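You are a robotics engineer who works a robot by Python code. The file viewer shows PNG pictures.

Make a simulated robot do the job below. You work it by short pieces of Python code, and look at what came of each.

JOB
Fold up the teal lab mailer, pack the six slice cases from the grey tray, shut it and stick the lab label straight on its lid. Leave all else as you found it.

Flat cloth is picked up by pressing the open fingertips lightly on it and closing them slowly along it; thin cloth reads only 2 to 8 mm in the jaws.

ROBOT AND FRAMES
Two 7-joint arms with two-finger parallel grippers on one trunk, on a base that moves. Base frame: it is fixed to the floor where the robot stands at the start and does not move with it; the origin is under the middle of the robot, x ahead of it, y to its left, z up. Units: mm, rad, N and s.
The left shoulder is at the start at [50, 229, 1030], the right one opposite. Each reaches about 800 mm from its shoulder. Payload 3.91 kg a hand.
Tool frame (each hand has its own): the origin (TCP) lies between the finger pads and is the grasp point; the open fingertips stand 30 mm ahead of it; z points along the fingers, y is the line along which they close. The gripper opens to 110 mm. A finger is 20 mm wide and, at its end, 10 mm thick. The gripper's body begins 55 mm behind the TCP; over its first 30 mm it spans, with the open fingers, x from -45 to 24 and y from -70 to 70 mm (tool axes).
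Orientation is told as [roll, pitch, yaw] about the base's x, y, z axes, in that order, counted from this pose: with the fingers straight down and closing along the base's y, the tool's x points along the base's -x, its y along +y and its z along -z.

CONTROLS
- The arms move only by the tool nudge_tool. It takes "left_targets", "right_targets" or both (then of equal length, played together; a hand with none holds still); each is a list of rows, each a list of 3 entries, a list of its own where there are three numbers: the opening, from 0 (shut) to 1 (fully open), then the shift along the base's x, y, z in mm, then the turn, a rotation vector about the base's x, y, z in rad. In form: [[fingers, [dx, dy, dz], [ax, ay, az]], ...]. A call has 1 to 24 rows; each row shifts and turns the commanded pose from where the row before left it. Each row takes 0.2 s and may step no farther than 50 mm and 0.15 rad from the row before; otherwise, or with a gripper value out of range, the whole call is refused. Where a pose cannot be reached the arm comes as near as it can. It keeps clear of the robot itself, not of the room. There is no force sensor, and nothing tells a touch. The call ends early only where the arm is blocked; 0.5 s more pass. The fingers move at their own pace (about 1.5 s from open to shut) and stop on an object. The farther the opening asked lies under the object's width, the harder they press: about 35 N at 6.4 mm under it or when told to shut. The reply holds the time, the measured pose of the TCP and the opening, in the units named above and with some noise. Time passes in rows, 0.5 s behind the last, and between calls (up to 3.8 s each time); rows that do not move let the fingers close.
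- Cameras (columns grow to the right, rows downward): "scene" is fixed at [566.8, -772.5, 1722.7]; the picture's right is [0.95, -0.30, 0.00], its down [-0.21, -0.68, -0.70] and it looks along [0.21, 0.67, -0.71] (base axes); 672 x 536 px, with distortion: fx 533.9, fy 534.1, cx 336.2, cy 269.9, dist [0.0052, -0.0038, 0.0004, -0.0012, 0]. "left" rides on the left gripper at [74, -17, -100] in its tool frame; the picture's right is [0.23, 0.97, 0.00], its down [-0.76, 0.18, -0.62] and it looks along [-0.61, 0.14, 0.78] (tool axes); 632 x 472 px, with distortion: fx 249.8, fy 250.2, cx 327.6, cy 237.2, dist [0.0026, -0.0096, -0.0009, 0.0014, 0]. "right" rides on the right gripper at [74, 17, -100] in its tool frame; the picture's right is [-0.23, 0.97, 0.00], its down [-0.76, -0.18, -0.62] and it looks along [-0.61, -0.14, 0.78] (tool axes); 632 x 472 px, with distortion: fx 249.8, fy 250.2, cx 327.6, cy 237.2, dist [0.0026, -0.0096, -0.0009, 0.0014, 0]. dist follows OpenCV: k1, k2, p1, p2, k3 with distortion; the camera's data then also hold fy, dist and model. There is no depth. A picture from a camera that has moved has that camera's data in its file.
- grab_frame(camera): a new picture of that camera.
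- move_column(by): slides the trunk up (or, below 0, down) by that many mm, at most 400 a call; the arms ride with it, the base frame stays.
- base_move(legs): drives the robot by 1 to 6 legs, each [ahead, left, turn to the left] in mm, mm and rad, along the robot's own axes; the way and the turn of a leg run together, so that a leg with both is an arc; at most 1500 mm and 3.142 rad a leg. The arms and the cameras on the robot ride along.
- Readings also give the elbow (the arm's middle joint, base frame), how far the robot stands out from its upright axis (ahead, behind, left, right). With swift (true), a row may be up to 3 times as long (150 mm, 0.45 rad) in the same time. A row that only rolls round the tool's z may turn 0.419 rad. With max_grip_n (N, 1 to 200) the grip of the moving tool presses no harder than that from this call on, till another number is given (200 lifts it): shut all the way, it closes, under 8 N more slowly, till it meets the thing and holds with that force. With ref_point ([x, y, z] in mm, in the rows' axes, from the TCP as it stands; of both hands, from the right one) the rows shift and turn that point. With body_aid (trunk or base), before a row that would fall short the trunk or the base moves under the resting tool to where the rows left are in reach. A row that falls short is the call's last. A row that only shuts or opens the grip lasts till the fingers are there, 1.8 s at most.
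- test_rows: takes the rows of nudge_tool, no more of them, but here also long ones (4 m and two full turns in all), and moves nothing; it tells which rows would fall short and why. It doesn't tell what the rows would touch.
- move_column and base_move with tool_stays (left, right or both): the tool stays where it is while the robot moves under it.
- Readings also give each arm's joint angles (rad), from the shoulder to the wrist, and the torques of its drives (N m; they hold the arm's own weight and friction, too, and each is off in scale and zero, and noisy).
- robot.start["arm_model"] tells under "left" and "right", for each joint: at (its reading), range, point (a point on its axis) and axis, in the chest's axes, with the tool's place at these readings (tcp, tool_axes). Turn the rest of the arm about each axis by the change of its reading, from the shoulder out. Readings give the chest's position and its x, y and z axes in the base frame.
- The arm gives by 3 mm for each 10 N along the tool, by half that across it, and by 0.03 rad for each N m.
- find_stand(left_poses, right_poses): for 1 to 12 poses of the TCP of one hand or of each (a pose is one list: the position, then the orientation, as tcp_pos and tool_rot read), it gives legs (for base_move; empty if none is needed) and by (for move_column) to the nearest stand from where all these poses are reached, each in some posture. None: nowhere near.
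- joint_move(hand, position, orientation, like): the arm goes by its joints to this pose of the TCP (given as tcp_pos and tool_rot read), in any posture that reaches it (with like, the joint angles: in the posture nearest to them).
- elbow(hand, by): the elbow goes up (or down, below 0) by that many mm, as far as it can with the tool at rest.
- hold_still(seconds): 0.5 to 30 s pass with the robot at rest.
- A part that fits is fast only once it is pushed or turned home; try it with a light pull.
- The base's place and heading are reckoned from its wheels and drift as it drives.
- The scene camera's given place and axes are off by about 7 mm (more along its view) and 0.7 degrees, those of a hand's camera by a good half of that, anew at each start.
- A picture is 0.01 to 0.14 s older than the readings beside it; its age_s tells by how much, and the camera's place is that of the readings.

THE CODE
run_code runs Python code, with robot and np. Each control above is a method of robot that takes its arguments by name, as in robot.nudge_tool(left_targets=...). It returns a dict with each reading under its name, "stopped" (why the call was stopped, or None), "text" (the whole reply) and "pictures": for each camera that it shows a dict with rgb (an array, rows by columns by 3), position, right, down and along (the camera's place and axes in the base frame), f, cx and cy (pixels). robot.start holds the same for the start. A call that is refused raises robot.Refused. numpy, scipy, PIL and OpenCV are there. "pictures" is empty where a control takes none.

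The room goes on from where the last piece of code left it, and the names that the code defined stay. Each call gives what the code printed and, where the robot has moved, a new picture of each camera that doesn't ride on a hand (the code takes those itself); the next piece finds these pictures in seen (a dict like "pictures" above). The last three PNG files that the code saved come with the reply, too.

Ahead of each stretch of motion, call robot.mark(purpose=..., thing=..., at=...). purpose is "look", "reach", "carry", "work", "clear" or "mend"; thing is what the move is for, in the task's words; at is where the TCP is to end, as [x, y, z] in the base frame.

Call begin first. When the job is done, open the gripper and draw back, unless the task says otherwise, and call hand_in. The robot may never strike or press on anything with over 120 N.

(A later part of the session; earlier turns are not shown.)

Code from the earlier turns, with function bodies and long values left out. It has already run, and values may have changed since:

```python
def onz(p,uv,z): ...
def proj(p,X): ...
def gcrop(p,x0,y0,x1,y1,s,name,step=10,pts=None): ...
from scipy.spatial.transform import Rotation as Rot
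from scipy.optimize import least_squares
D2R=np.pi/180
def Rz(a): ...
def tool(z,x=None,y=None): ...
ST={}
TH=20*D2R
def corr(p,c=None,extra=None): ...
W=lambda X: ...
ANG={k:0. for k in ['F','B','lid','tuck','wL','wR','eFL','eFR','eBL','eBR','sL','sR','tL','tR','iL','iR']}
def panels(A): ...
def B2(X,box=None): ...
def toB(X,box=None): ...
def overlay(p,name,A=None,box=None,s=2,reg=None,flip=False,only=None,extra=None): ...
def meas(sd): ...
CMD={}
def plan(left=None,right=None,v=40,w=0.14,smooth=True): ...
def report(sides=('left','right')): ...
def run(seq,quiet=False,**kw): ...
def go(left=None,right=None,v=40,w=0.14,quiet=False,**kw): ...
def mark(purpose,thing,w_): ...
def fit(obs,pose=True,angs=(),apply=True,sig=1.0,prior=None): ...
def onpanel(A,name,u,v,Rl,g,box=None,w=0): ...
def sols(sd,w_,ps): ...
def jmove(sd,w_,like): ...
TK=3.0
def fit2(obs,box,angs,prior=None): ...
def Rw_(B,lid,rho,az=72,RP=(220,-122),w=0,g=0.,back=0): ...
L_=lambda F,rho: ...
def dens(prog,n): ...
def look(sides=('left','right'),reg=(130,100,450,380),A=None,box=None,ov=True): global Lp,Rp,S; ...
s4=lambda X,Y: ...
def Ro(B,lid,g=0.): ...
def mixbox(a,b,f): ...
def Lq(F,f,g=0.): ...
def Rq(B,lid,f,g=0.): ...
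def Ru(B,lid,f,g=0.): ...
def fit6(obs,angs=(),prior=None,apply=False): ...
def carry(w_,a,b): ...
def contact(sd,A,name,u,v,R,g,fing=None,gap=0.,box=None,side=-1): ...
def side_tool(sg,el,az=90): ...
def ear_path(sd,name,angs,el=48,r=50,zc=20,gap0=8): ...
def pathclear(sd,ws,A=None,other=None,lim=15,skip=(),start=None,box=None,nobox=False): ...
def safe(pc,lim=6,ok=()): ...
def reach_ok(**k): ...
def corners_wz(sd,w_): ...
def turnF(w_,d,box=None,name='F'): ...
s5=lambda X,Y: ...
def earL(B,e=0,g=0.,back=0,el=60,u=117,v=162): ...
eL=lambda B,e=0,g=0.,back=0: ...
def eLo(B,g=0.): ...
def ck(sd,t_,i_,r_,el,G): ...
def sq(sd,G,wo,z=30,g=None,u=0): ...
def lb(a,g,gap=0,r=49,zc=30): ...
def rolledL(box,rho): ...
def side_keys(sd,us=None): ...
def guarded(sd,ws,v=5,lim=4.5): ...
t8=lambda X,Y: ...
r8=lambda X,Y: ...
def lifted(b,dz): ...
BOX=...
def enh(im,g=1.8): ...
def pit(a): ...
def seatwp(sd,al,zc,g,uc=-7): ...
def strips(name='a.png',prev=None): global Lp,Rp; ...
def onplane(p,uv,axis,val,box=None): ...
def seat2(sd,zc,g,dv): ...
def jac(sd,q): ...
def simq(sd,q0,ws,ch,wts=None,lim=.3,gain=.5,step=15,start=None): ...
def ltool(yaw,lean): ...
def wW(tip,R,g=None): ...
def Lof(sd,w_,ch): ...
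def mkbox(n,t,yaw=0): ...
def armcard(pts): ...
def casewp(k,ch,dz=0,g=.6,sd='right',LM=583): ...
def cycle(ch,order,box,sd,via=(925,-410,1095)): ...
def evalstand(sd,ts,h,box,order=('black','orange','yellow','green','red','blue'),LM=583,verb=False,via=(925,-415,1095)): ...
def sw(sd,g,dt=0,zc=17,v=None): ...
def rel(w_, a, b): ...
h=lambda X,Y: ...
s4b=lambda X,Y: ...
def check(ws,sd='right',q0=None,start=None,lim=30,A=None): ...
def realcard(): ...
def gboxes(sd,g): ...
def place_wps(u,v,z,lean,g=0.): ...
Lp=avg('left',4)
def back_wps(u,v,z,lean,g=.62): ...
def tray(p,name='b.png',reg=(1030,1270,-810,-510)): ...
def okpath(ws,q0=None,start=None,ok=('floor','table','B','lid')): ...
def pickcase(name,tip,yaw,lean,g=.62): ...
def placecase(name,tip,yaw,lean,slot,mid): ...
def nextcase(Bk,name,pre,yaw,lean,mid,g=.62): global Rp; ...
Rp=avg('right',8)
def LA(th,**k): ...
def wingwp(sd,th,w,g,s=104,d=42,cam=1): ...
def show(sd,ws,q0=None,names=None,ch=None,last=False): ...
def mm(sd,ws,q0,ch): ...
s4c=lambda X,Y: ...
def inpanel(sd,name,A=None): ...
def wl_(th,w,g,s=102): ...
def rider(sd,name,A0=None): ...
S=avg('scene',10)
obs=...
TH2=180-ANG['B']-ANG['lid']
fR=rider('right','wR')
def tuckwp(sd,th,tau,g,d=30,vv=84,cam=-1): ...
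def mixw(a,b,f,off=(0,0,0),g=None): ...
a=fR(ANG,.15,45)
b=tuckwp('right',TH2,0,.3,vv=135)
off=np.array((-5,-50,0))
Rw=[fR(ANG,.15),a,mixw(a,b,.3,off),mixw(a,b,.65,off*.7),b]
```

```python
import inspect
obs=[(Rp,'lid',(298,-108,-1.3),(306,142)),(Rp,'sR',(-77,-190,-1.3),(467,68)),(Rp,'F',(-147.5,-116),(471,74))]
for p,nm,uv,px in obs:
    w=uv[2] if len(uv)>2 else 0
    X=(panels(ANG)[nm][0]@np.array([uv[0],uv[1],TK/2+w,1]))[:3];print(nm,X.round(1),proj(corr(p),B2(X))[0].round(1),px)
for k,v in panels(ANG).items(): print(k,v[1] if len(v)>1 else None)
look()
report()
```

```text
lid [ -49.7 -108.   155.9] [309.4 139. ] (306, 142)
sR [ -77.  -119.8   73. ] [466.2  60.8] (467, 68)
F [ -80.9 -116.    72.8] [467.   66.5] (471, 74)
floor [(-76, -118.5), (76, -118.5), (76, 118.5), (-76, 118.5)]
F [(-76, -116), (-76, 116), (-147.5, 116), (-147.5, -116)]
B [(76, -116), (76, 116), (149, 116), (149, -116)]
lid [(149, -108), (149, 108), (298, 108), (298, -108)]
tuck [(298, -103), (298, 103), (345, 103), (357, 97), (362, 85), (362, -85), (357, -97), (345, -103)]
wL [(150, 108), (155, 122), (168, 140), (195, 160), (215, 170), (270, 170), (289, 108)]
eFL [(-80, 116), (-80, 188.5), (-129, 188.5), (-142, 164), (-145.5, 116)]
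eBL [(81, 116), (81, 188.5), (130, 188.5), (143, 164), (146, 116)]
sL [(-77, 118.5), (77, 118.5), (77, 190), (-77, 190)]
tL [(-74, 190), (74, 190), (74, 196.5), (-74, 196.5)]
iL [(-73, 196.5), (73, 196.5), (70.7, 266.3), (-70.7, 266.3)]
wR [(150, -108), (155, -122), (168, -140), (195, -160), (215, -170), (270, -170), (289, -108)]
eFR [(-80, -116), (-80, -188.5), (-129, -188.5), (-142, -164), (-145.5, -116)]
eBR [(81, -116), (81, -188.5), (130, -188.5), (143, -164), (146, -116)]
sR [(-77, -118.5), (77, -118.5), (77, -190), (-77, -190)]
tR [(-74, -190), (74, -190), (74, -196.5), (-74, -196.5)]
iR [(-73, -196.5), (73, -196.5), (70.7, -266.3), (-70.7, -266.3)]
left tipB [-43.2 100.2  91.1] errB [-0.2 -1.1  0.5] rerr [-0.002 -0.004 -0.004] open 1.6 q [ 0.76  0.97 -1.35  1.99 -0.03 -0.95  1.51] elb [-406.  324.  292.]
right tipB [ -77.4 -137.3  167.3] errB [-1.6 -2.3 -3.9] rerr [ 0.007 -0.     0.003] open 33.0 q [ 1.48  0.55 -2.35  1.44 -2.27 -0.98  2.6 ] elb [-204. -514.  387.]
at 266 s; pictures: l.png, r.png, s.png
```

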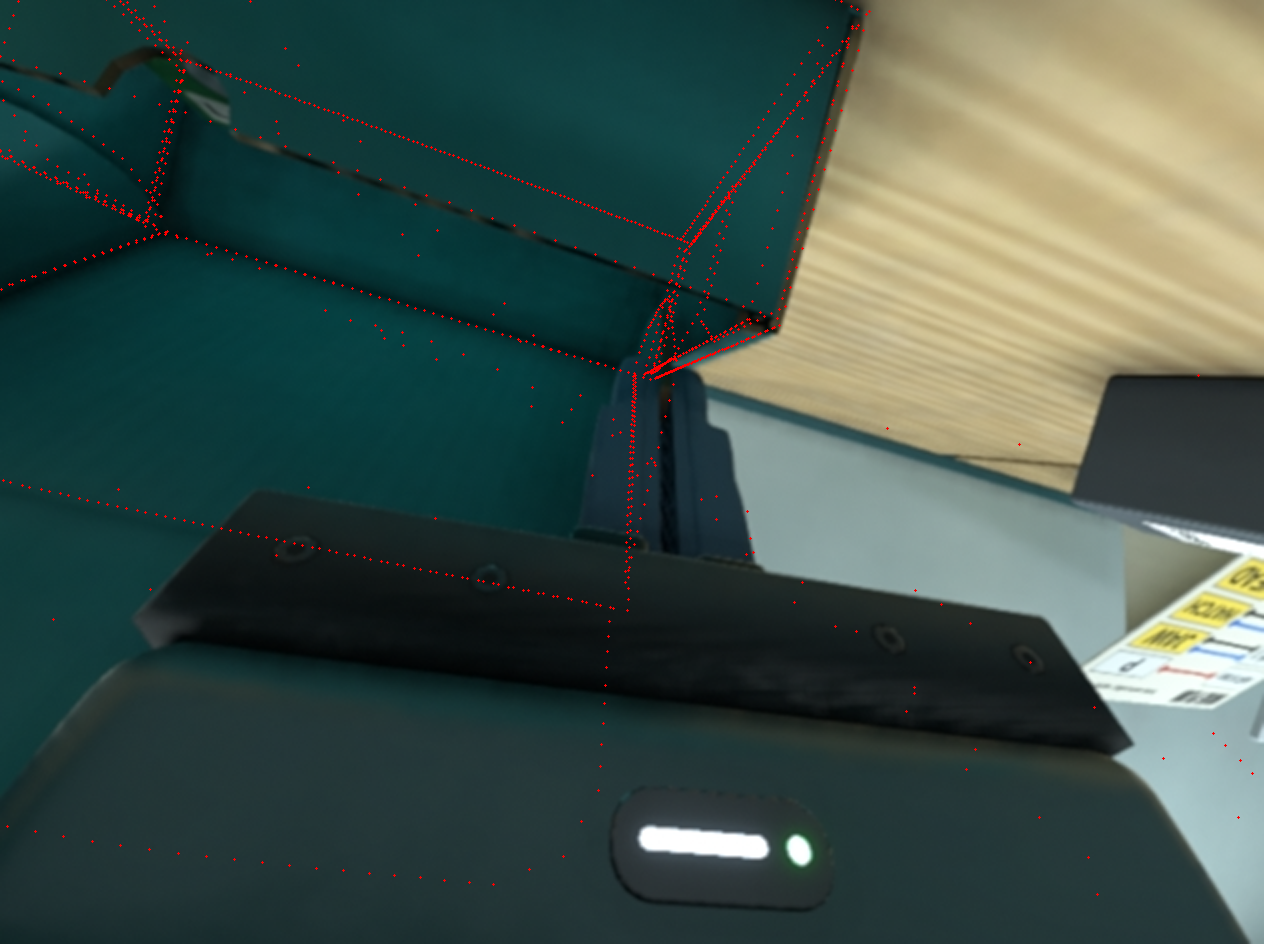

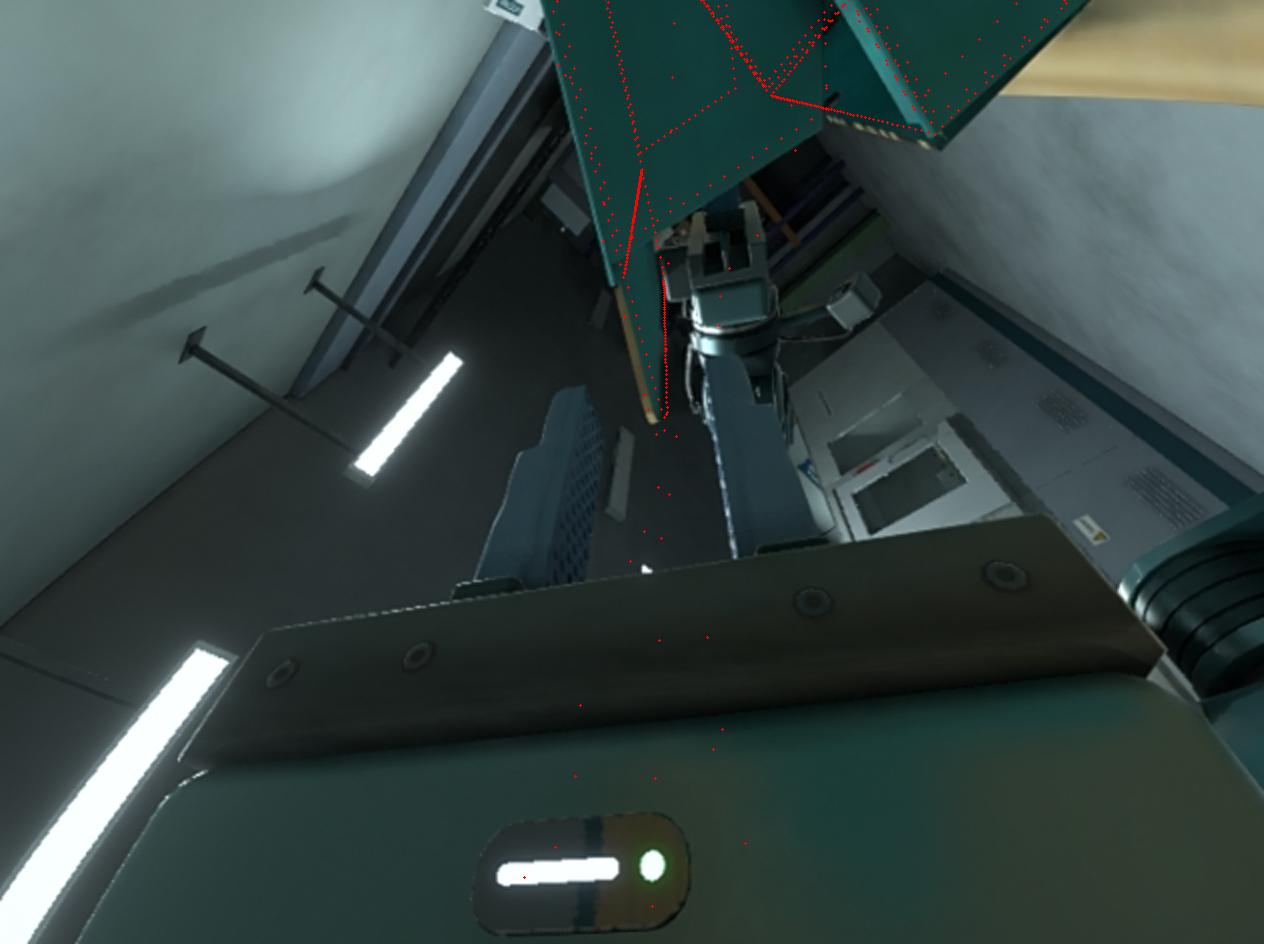

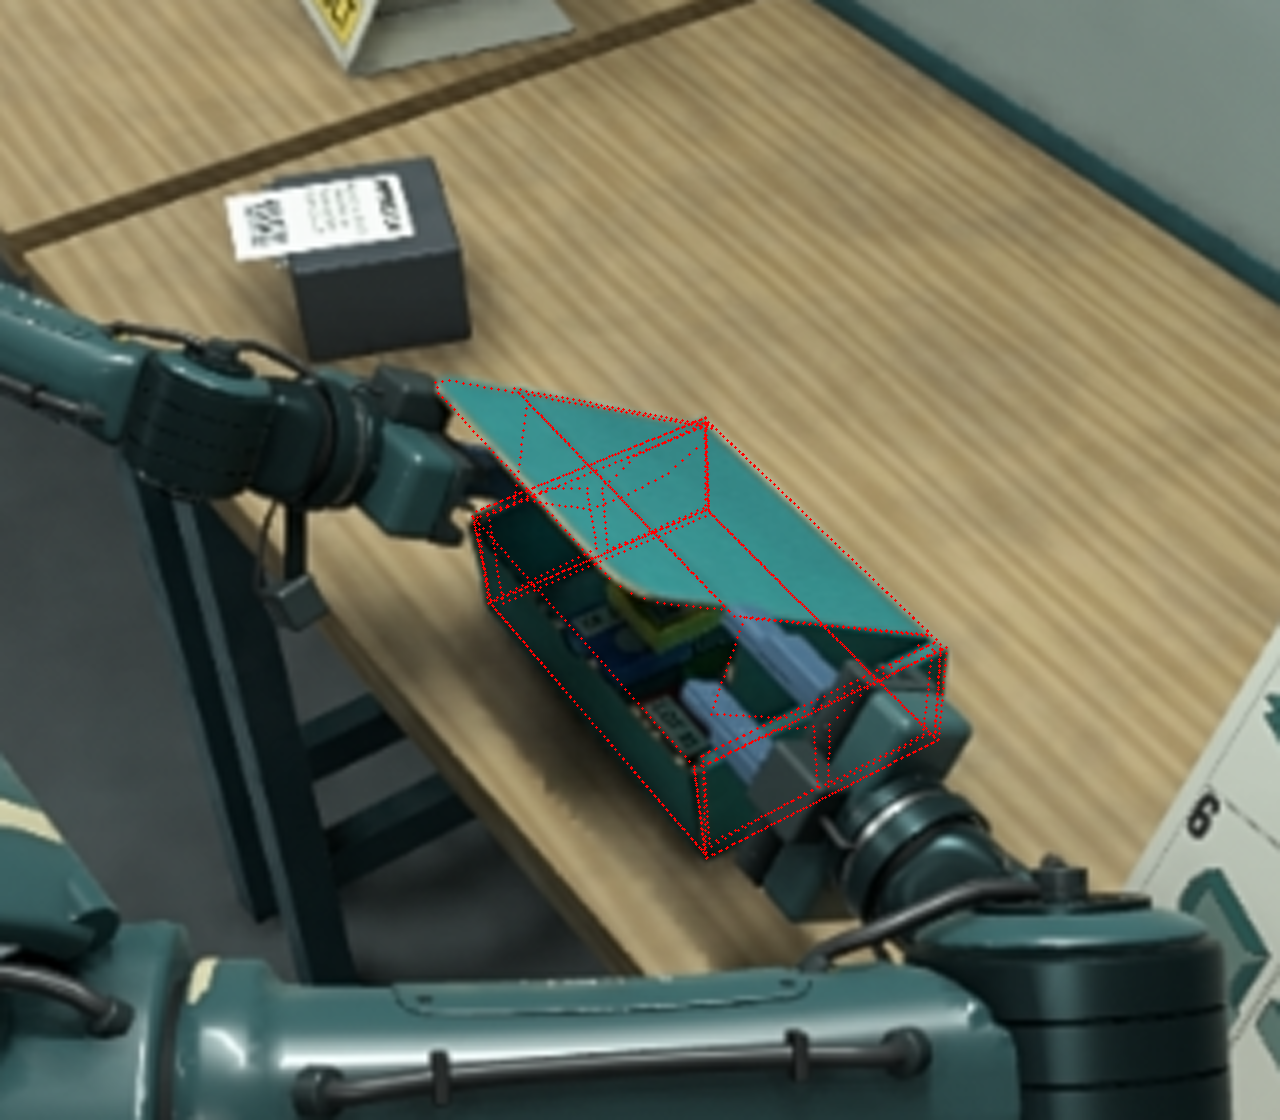

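```python
gcrop(Lp,330,0,450,200,7,'a.png');gcrop(Rp,290,0,500,220,5,'b.png')
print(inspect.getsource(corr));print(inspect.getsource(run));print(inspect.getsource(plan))
```

```text
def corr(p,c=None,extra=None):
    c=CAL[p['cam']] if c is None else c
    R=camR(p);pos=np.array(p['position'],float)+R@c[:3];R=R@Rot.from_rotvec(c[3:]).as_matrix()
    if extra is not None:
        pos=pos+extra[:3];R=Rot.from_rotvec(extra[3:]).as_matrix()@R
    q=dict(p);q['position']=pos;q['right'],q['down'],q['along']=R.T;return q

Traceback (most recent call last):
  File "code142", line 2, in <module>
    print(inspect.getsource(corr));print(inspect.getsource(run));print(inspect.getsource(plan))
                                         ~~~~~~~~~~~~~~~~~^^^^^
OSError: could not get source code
at 266 s; pictures: a.png, b.png
```

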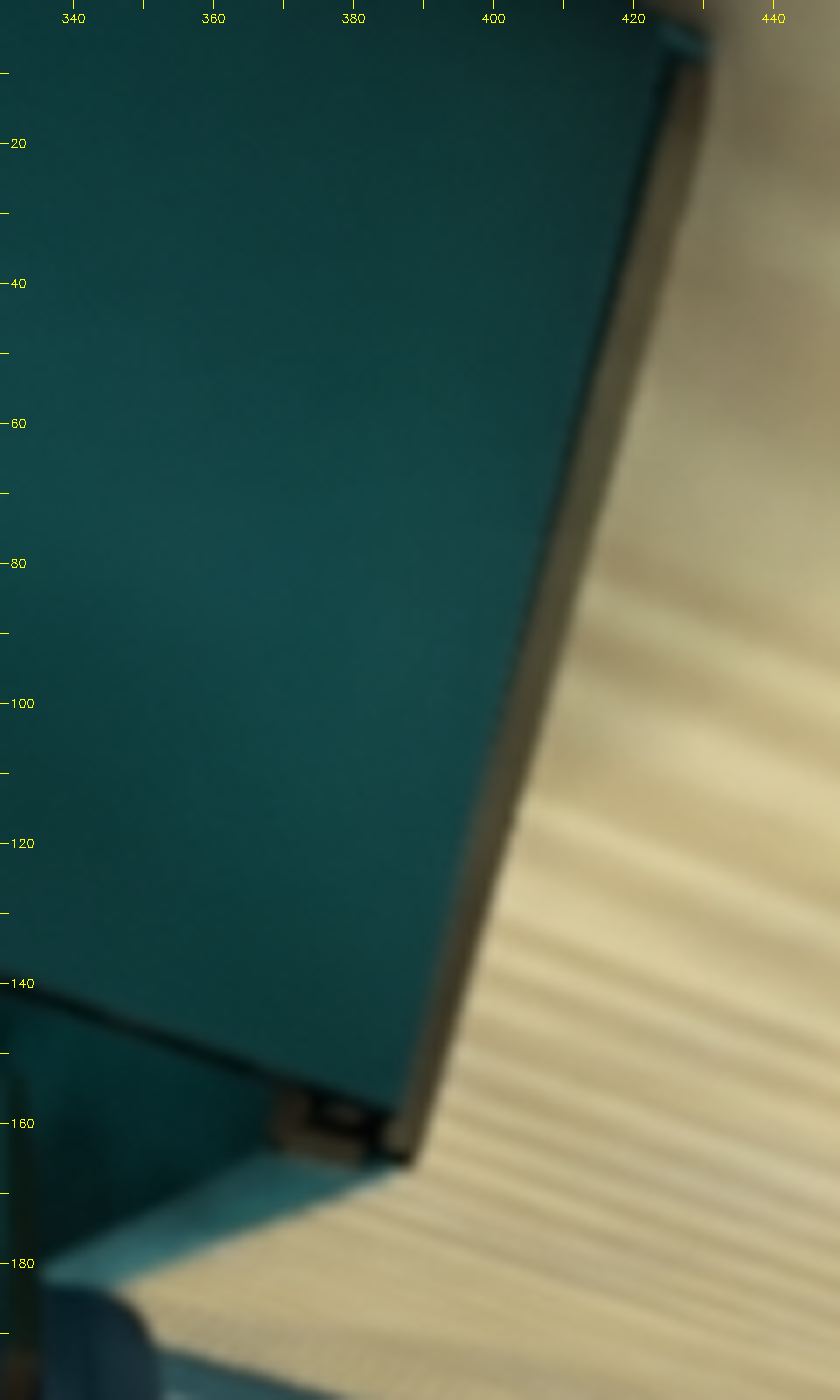

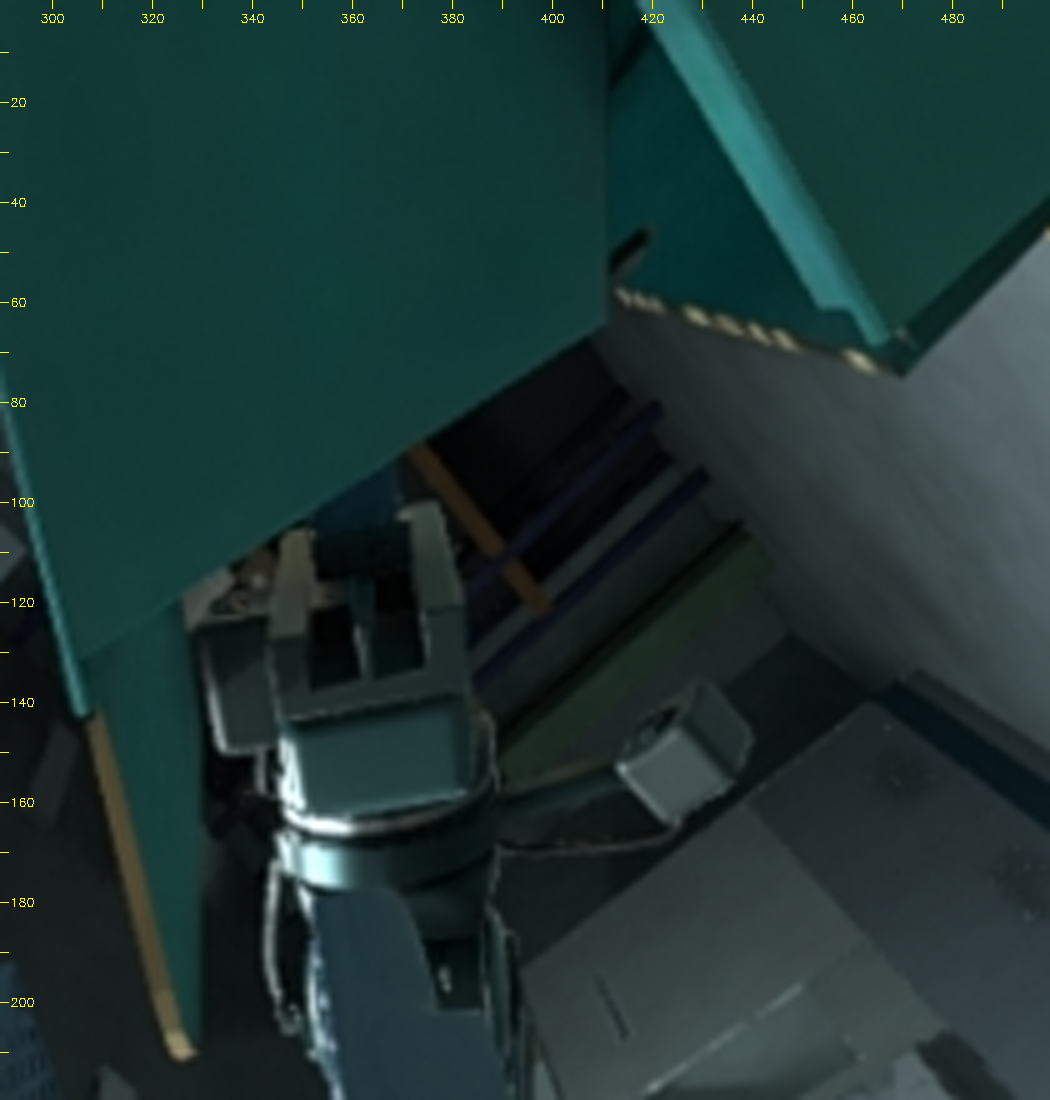

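```python
obs=[(Rp,'lid',(298,-108,-1.3),(305.5,142.5)),(Rp,'sR',(-77,-190,-1.3),(467,68)),(Rp,'F',(-147.5,-116,-1.3),(470.5,75)),(Rp,'tuck',(362,-88,0),(326,211)),
     (Lp,'F',(-147.5,116,-1.3),(387,158.5)),(Lp,'F',(-78,116,-1.3),(425,8)),(Lp,'F',(-147.5,116,1.3),(389,166))]
B_old=dict(BOX);A_old=dict(ANG)
b,A=fit(obs,angs=('lid','B','F','tuck'),prior={'B':1.5,'F':2,'tuck':2},apply=False)
print(toB(b['p']),180-A['lid']-A['B'])
b,A=fit(obs[:4],angs=('lid','B','F','tuck'),prior={'B':1,'F':1,'tuck':1},apply=False)
print(toB(b['p']),180-A['lid']-A['B'])
print(inpanel('left','wL'))
```

```text
res [[-0.1, 0.9], [2.6, -0.9], [0.8, -0.8], [0.1, -1.1], [1.4, 0.3], [1.9, 1.3], [-3.2, -5.8]]
box W [ 756.  -196.5  859.3] yaw -3.52 {'lid': np.float64(55.8), 'B': np.float64(89.9), 'F': np.float64(86.2), 'tuck': np.float64(-1.1)}
[-0.90203897 -1.53783696  0.        ] 34.27908123178267
res [[-0.3, 0.5], [0.3, -0.4], [-0.6, 0.4], [0.3, -0.0]]
box W [ 748.3 -188.2  859.3] yaw 0.0 {'lid': np.float64(54.9), 'B': np.float64(90.1), 'F': np.float64(85.9), 'tuck': np.float64(-0.4)}
[-8.97675117  6.46606254  0.        ] 34.972599680529
(array([108.63615395, 156.84343351,   2.1425947 ]), array([[ 0.0195612 ,  0.01210233, -0.99973541],
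       [ 0.99975995,  0.00963395,  0.0196783 ],
       [ 0.00986956, -0.99988035, -0.01191097]]))
at 266 s; pictures: none, as the robot has not moved
```

```python
b,A=fit(obs,angs=('lid','B','F','tuck'),prior={'B':1.5,'F':2,'tuck':2},apply=True)
ANG['tuck']=0.
TH2=180-ANG['lid']-ANG['B'];print(TH2)
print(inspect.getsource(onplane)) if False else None
def ray_B(p,px):
    c=corr(p);d=np.array(c['right'])*(px[0]-c['cx'])/c['f']+np.array(c['down'])*(px[1]-c['cy'])/c['f']+np.array(c['along'])
    return toB(np.array(c['position'])),BOX['R'].T@d
def onpan(p,px,name,A=None,w=-1.3):
    o,d=ray_B(p,px);Ti=np.linalg.inv(panels(A or ANG)[name][0]);ol=(Ti@np.r_[o,1])[:3];dl=Ti[:3,:3]@d
    s=(TK/2+w-ol[2])/dl[2];return (ol+s*dl)[:2]
for wa in (88,92,95):
    A_=dict(ANG);A_['wR']=wa
    print(wa,[onpan(Rp,px,'wR',A_).round(1) for px in [(306,132),(326,120),(370,90),(411,64),(411,20)]])
report()
```

```text
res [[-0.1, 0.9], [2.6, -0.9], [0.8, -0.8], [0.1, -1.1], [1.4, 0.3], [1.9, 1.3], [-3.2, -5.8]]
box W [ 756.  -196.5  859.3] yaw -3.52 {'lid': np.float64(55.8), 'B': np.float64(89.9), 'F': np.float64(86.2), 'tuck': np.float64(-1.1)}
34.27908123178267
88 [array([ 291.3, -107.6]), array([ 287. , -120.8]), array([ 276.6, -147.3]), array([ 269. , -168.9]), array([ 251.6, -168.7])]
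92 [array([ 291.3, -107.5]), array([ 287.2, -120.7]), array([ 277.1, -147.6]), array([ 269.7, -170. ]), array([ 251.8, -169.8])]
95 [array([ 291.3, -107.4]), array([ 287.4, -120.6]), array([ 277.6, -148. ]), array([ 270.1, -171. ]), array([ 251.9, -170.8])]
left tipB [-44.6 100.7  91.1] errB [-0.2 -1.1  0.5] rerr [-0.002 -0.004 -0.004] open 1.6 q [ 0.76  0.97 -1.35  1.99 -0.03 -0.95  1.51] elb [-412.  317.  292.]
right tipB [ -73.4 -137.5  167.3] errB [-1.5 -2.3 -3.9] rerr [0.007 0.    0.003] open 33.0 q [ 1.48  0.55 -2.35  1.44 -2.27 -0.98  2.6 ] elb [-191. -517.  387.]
at 266 s; pictures: none, as the robot has not moved
```

```python
e=meas('right')[0]-CMD['right'][0];print(e, type(CMD['right']))
CMD['right'][0]=CMD['right'][0]+e
DD=32;VV=86
w1=tuckwp('right',TH2,0,.3,d=DD,vv=VV)
print(toB(w1[0]+30*w1[1][:,2]))
q=check([w1],'right',A=ANG)
mark('reach','tuck flap of the mailer lid',w1)
go(right=[tuckwp('right',TH2,0,.3,d=DD,vv=118),w1],v=25)
look(sides=('right',));report()
```

```text
[-0.82734003 -2.66514468 -3.85592405] <class 'list'>
[-73.48971182 -86.         176.44358189]
arm-card 116 ik err 0 margin 0.31 q [ 1.41  0.51 -2.19  1.46 -2.29 -0.81  2.63] elb [ 537. -688. 1231.] L 480 {'lid': (24, 'f-', '1/4'), 'tuck': (15, 'f-', '1/4')}
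right tipB [-72.9 -84.  176.6] errB [0.5 2.  0.1] rerr [ 0.002 -0.003 -0.002] open 33.0 q [ 1.47  0.47 -2.28  1.46 -2.18 -0.86  2.58] elb [-181. -493.  385.]
left tipB [-44.6 100.7  91.1] errB [-0.2 -1.1  0.5] rerr [-0.002 -0.004 -0.004] open 1.6 q [ 0.76  0.97 -1.35  1.99 -0.03 -0.95  1.51] elb [-412.  317.  292.]
right tipB [-72.9 -84.  176.6] errB [0.5 2.  0.1] rerr [ 0.002 -0.003 -0.002] open 33.0 q [ 1.47  0.47 -2.28  1.46 -2.18 -0.86  2.58] elb [-181. -493.  385.]
at 267 s; pictures: scene, r.png, s.png
```

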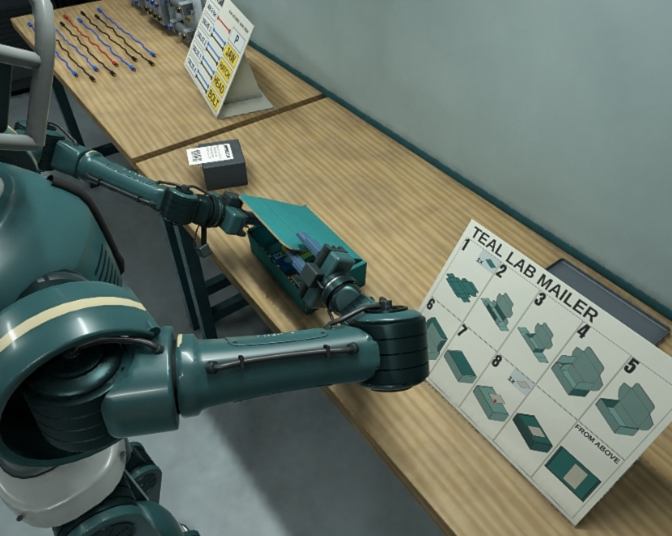

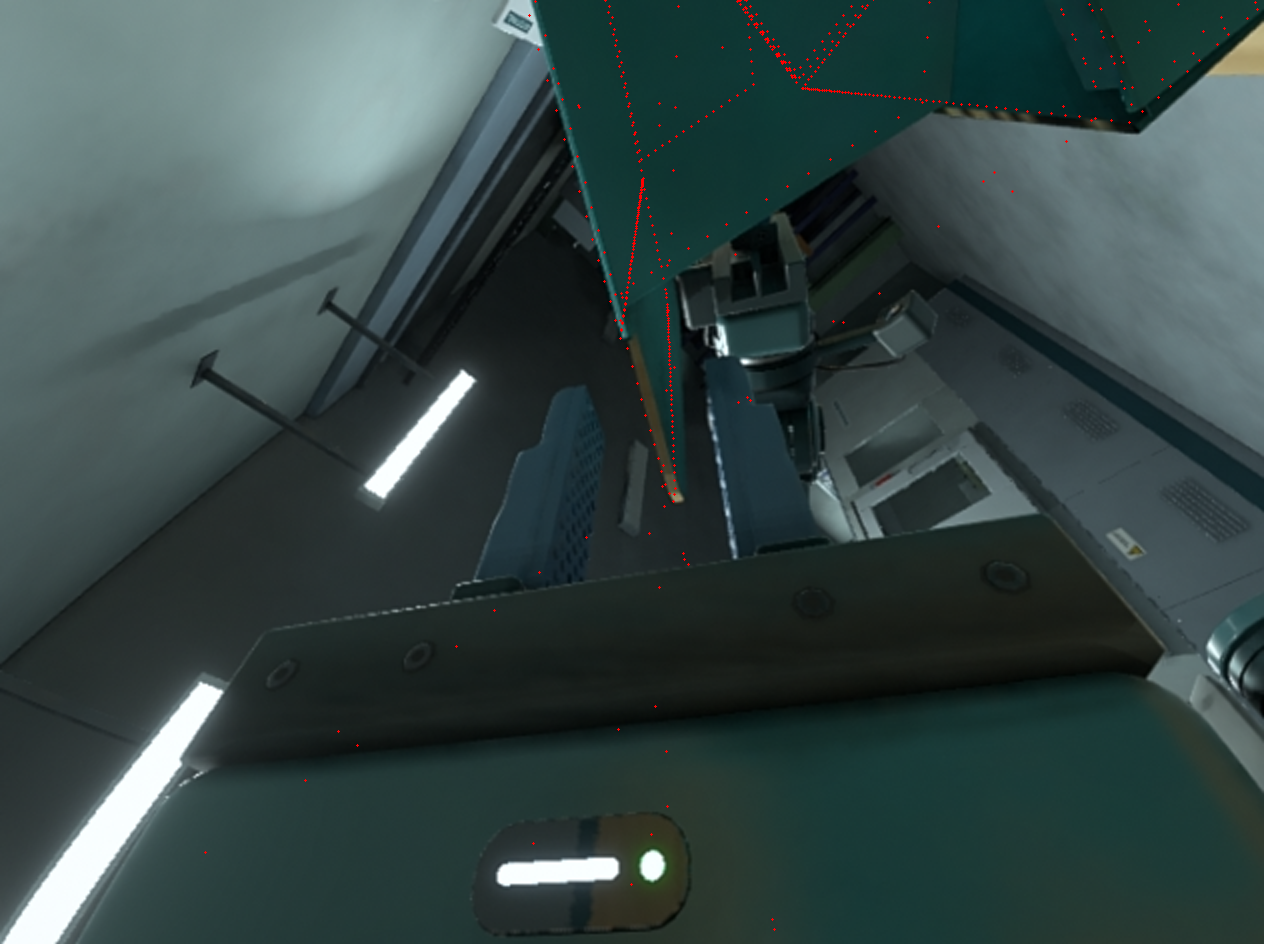

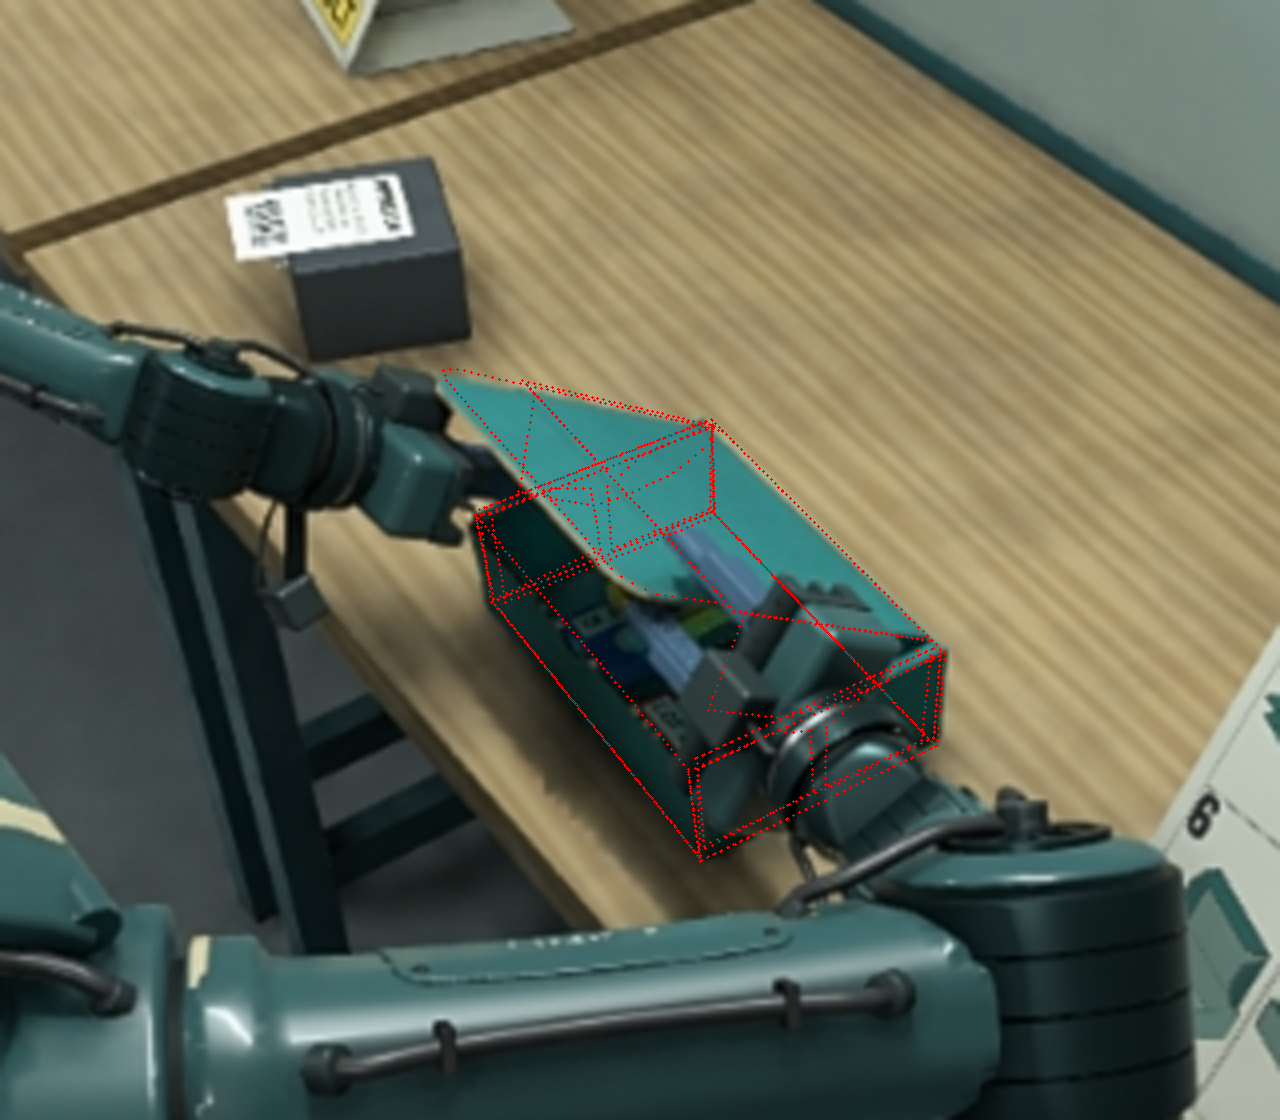

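```python
obs2=obs[:6]+[(Rp,'lid',(298,-108,-1.3),(311.5,169.5)),(Rp,'sR',(-77,-190,-1.3),(565.5,55)),(Rp,'F',(-147.5,-116,-1.3),(569.5,66)),(Rp,'tuck',(362,-88,0),(339,250.5)),
  (S,'tuck',(359,93,-1.3),(130+436/4,100+383/4)),(S,'lid',(149,108,-1.3),(130+703/4,100+421/4)),(S,'sL',(-77,190,-1.3),(130+471/4,100+518/4))]
b,A=fit(obs2,angs=('lid','B','F','tuck'),prior={'B':3,'F':3,'tuck':3},apply=False,sig=1.)
print(toB(b['p']),180-A['lid']-A['B'])
overlay(S,'s.png',A,b,s=4,reg=(130,100,450,380));overlay(Rp,'r.png',A,b)
gcrop(S,225,180,385,320,8,'a.png')
```

```text
res [[2.5, 1.5], [3.4, -0.3], [1.8, 0.1], [2.2, -0.5], [0.9, -0.5], [1.3, -0.2], [-1.0, 0.6], [4.5, -2.0], [-1.8, -0.5], [-0.8, -2.8], [1.6, -3.0], [3.6, 0.8], [1.3, -2.6]]
box W [ 755.6 -197.   859.3] yaw -3.46 {'lid': np.float64(56.0), 'B': np.float64(90.2), 'F': np.float64(86.0), 'tuck': np.float64(-1.4)}
[-0.35945593 -0.54395524  0.        ] 33.82302713485586
at 267 s; pictures: s.png, r.png, a.png
```

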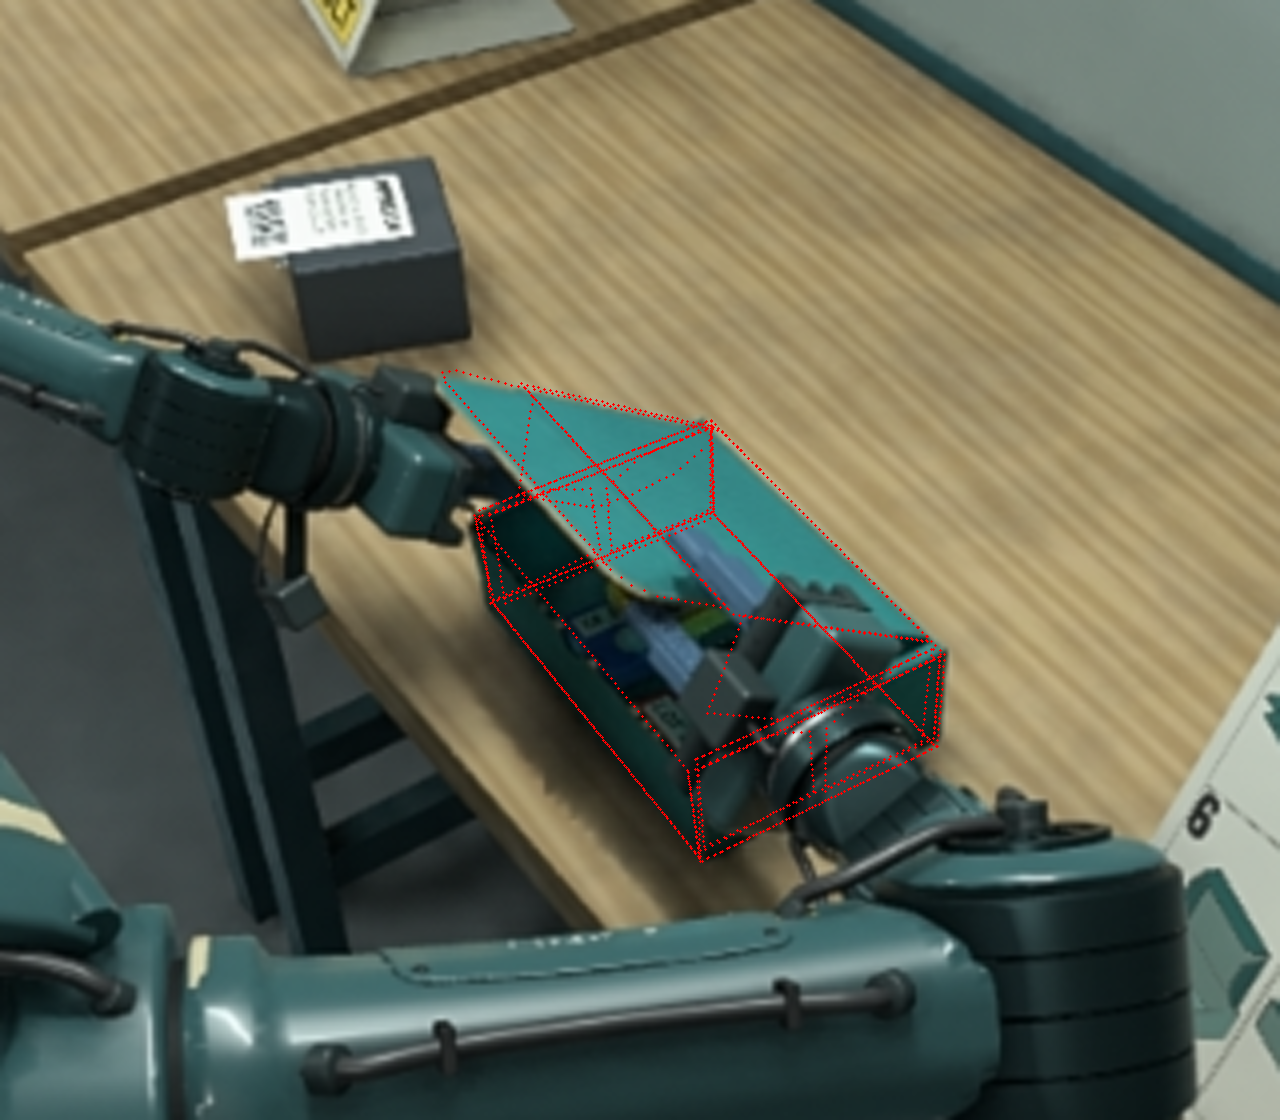

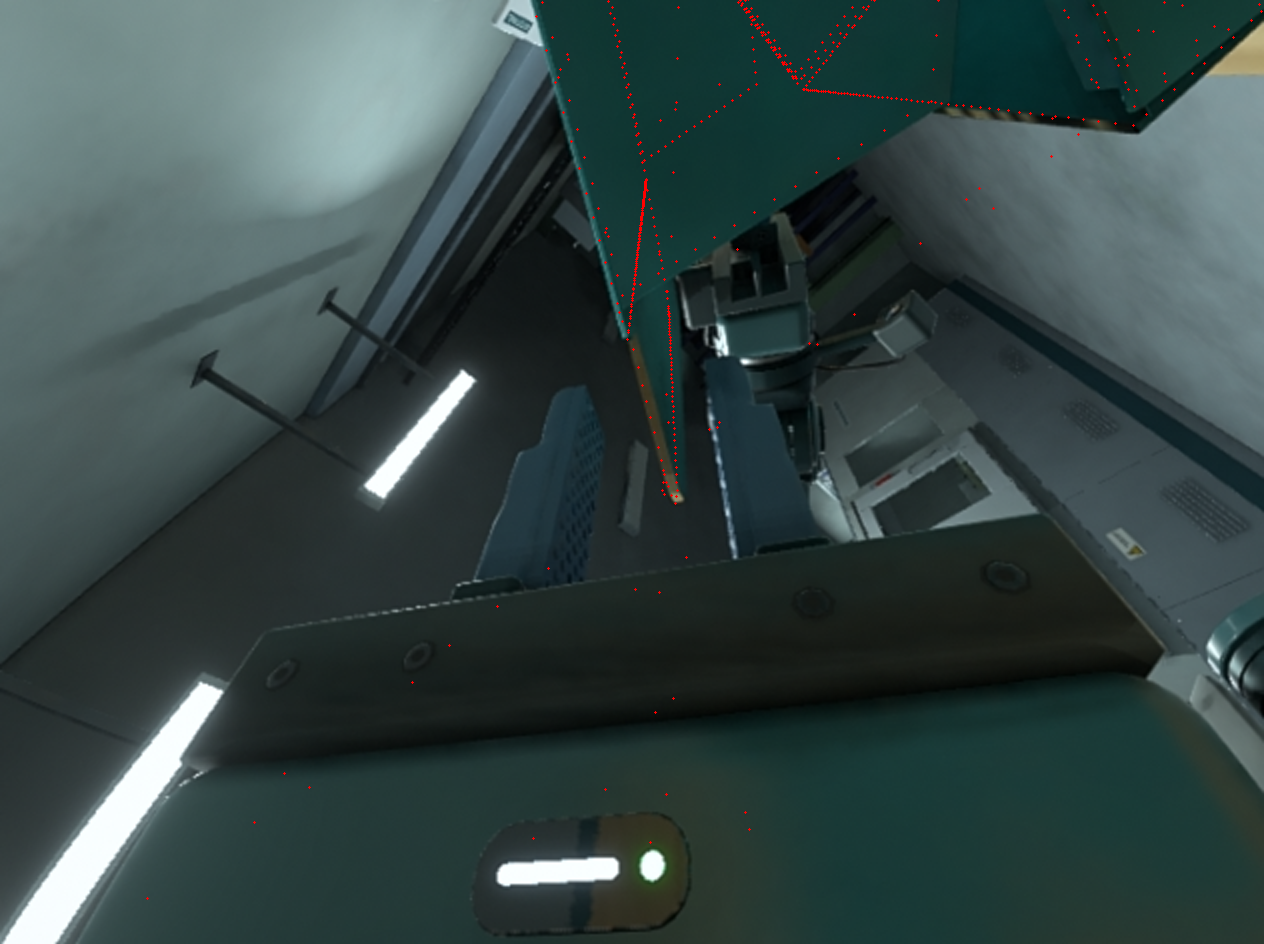

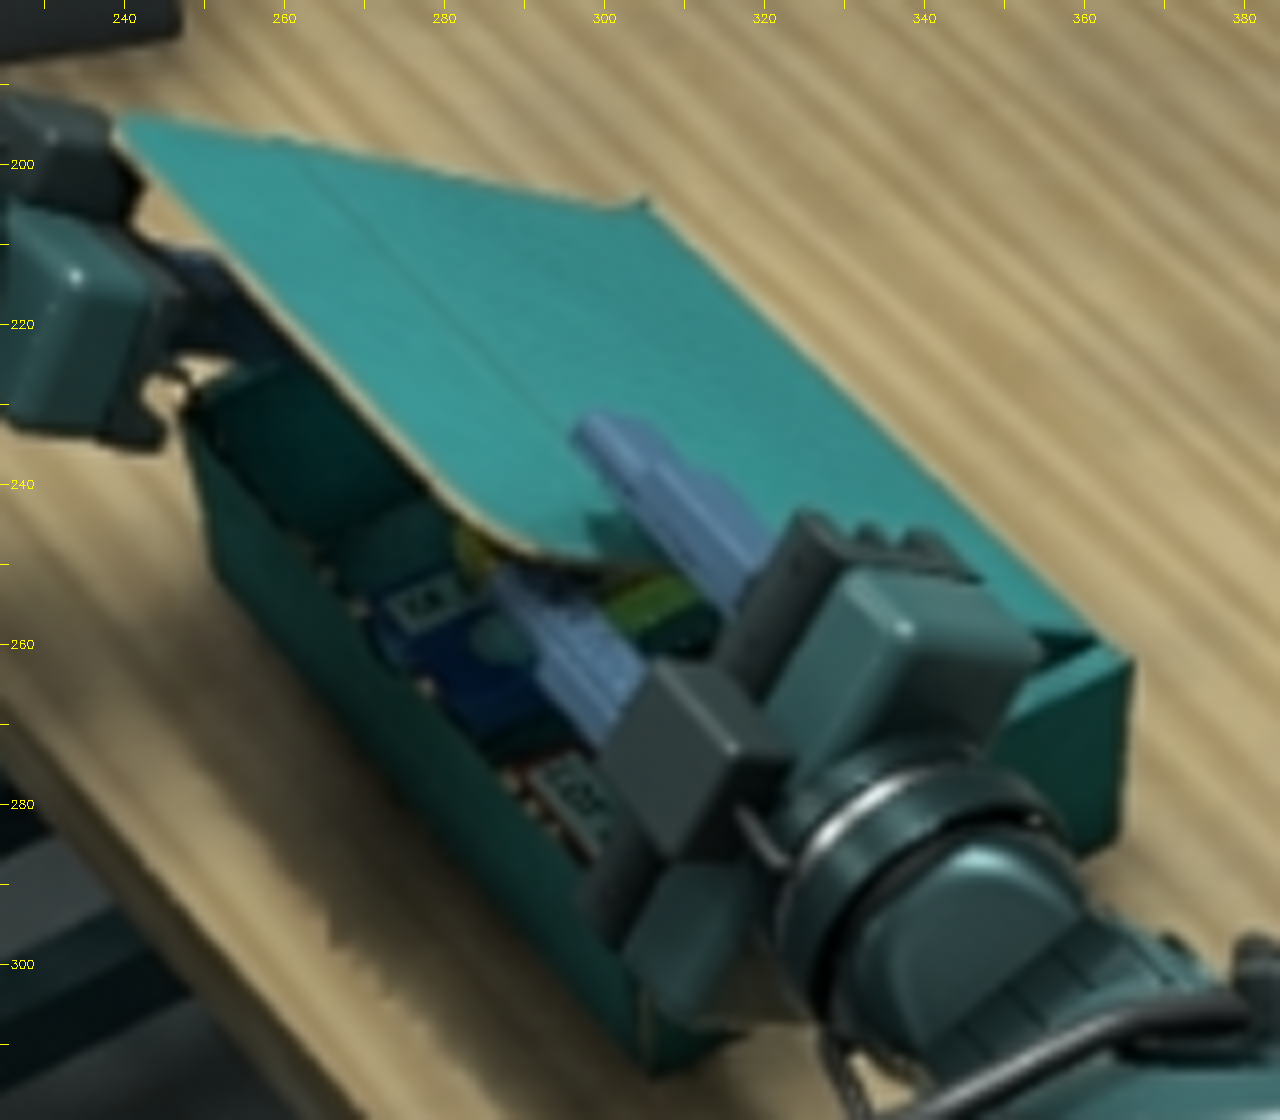

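```python
c=corr(S)
P=[onz(c,px,859.3+74.3) for px in [(305.5,204.5),(366,261.5),(247.5,229),(305,292)]]
for p in P: print(toB(np.array(p).ravel()).round(1))
P=[onz(c,px,859.3) for px in [(251.5,251),(306,314),(364,285)]]
for p in P: print(toB(np.array(p).ravel()).round(1))
for px in [(341,140),(341.5,200),(341.5,240)]:
    o,d=ray_B(Rp,px);T=panels(ANG)['tuck'][0];Ti=np.linalg.inv(T);ol=(Ti@np.r_[o,1])[:3];dl=Ti[:3,:3]@d;s=(362-ol[0])/dl[0];print((ol+s*dl).round(1))
```

```text
[ 72.2 119.   74.3]
[  79.2 -116.5   74.3]
[-84.4 113.   74.3]
[ -75.8 -121.4   74.3]
[-79.4 118.1   0. ]
[ -72.8 -117.3    0. ]
[  79.8 -115.4    0. ]
[362.  122.8  12.6]
[362.  -29.7   6.8]
[362.  -82.    4.6]
at 267 s; pictures: none, as the robot has not moved
```

```python
def fity(obs,yaw,angs=(),prior=None,apply=False,dz=False):
    pcs={id(o[0]):corr(o[0]) for o in obs}
    def un(x):
        b={'p':BOX['p']+np.r_[x[0],x[1],x[2]],'R':Rz(TH+yaw*D2R)};A=dict(ANG)
        for i,k in enumerate(angs): A[k]=x[3+i]
        return b,A
    def res(x):
        b,A=un(x);P_=panels(A);o=[]
        for p,nm,uv,px in obs:
            w=uv[2] if len(uv)>2 else 0
            X=(P_[nm][0]@np.array([uv[0],uv[1],TK/2+w,1]))[:3];o+=list(proj(pcs[id(p)],B2(X,b))[0]-px)
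        o+=[x[0]/4,x[1]/4,x[2]/(2 if dz else .01)]
        o+=[(x[3+i]-ANG[k])*(1e-3 if not prior or k not in prior else 1/prior[k]) for i,k in enumerate(angs)]
        return np.array(o)
    so=least_squares(res,np.r_[0,0,0,[ANG[k] for k in angs]],loss='soft_l1',f_scale=2);b,A=un(so.x)
    print('res',so.fun[:2*len(obs)].reshape(-1,2).round(1).tolist())
    print('box W',W(b['p']).round(1),'shiftB',toB(b['p']).round(1),{k:round(float(A[k]),1) for k in angs},'theta',round(180-A['lid']-A['B'],1))
    if apply: BOX.update(b);ANG.update(A)
    return b,A
obsR=[o for o in obs2 if o[0]['cam']=='right']
b,A=fity(obsR,-1.9,angs=('lid','B','F','tuck'),prior={'B':2,'F':2,'tuck':2})
overlay(Rp,'r.png',A,b);overlay(S,'s.png',A,b,s=4,reg=(130,100,450,380))
```

```text
res [[2.2, 1.4], [2.4, -0.1], [1.1, 0.5], [1.8, 0.1], [-1.3, -0.0], [1.5, -1.4], [-4.2, 0.3], [-1.3, -2.3]]
box W [ 752.2 -193.3  859.3] shiftB [-4.   2.9  0. ] {'lid': 55.6, 'B': 90.3, 'F': 85.9, 'tuck': -1.3} theta 34.2
at 267 s; pictures: r.png, s.png
```

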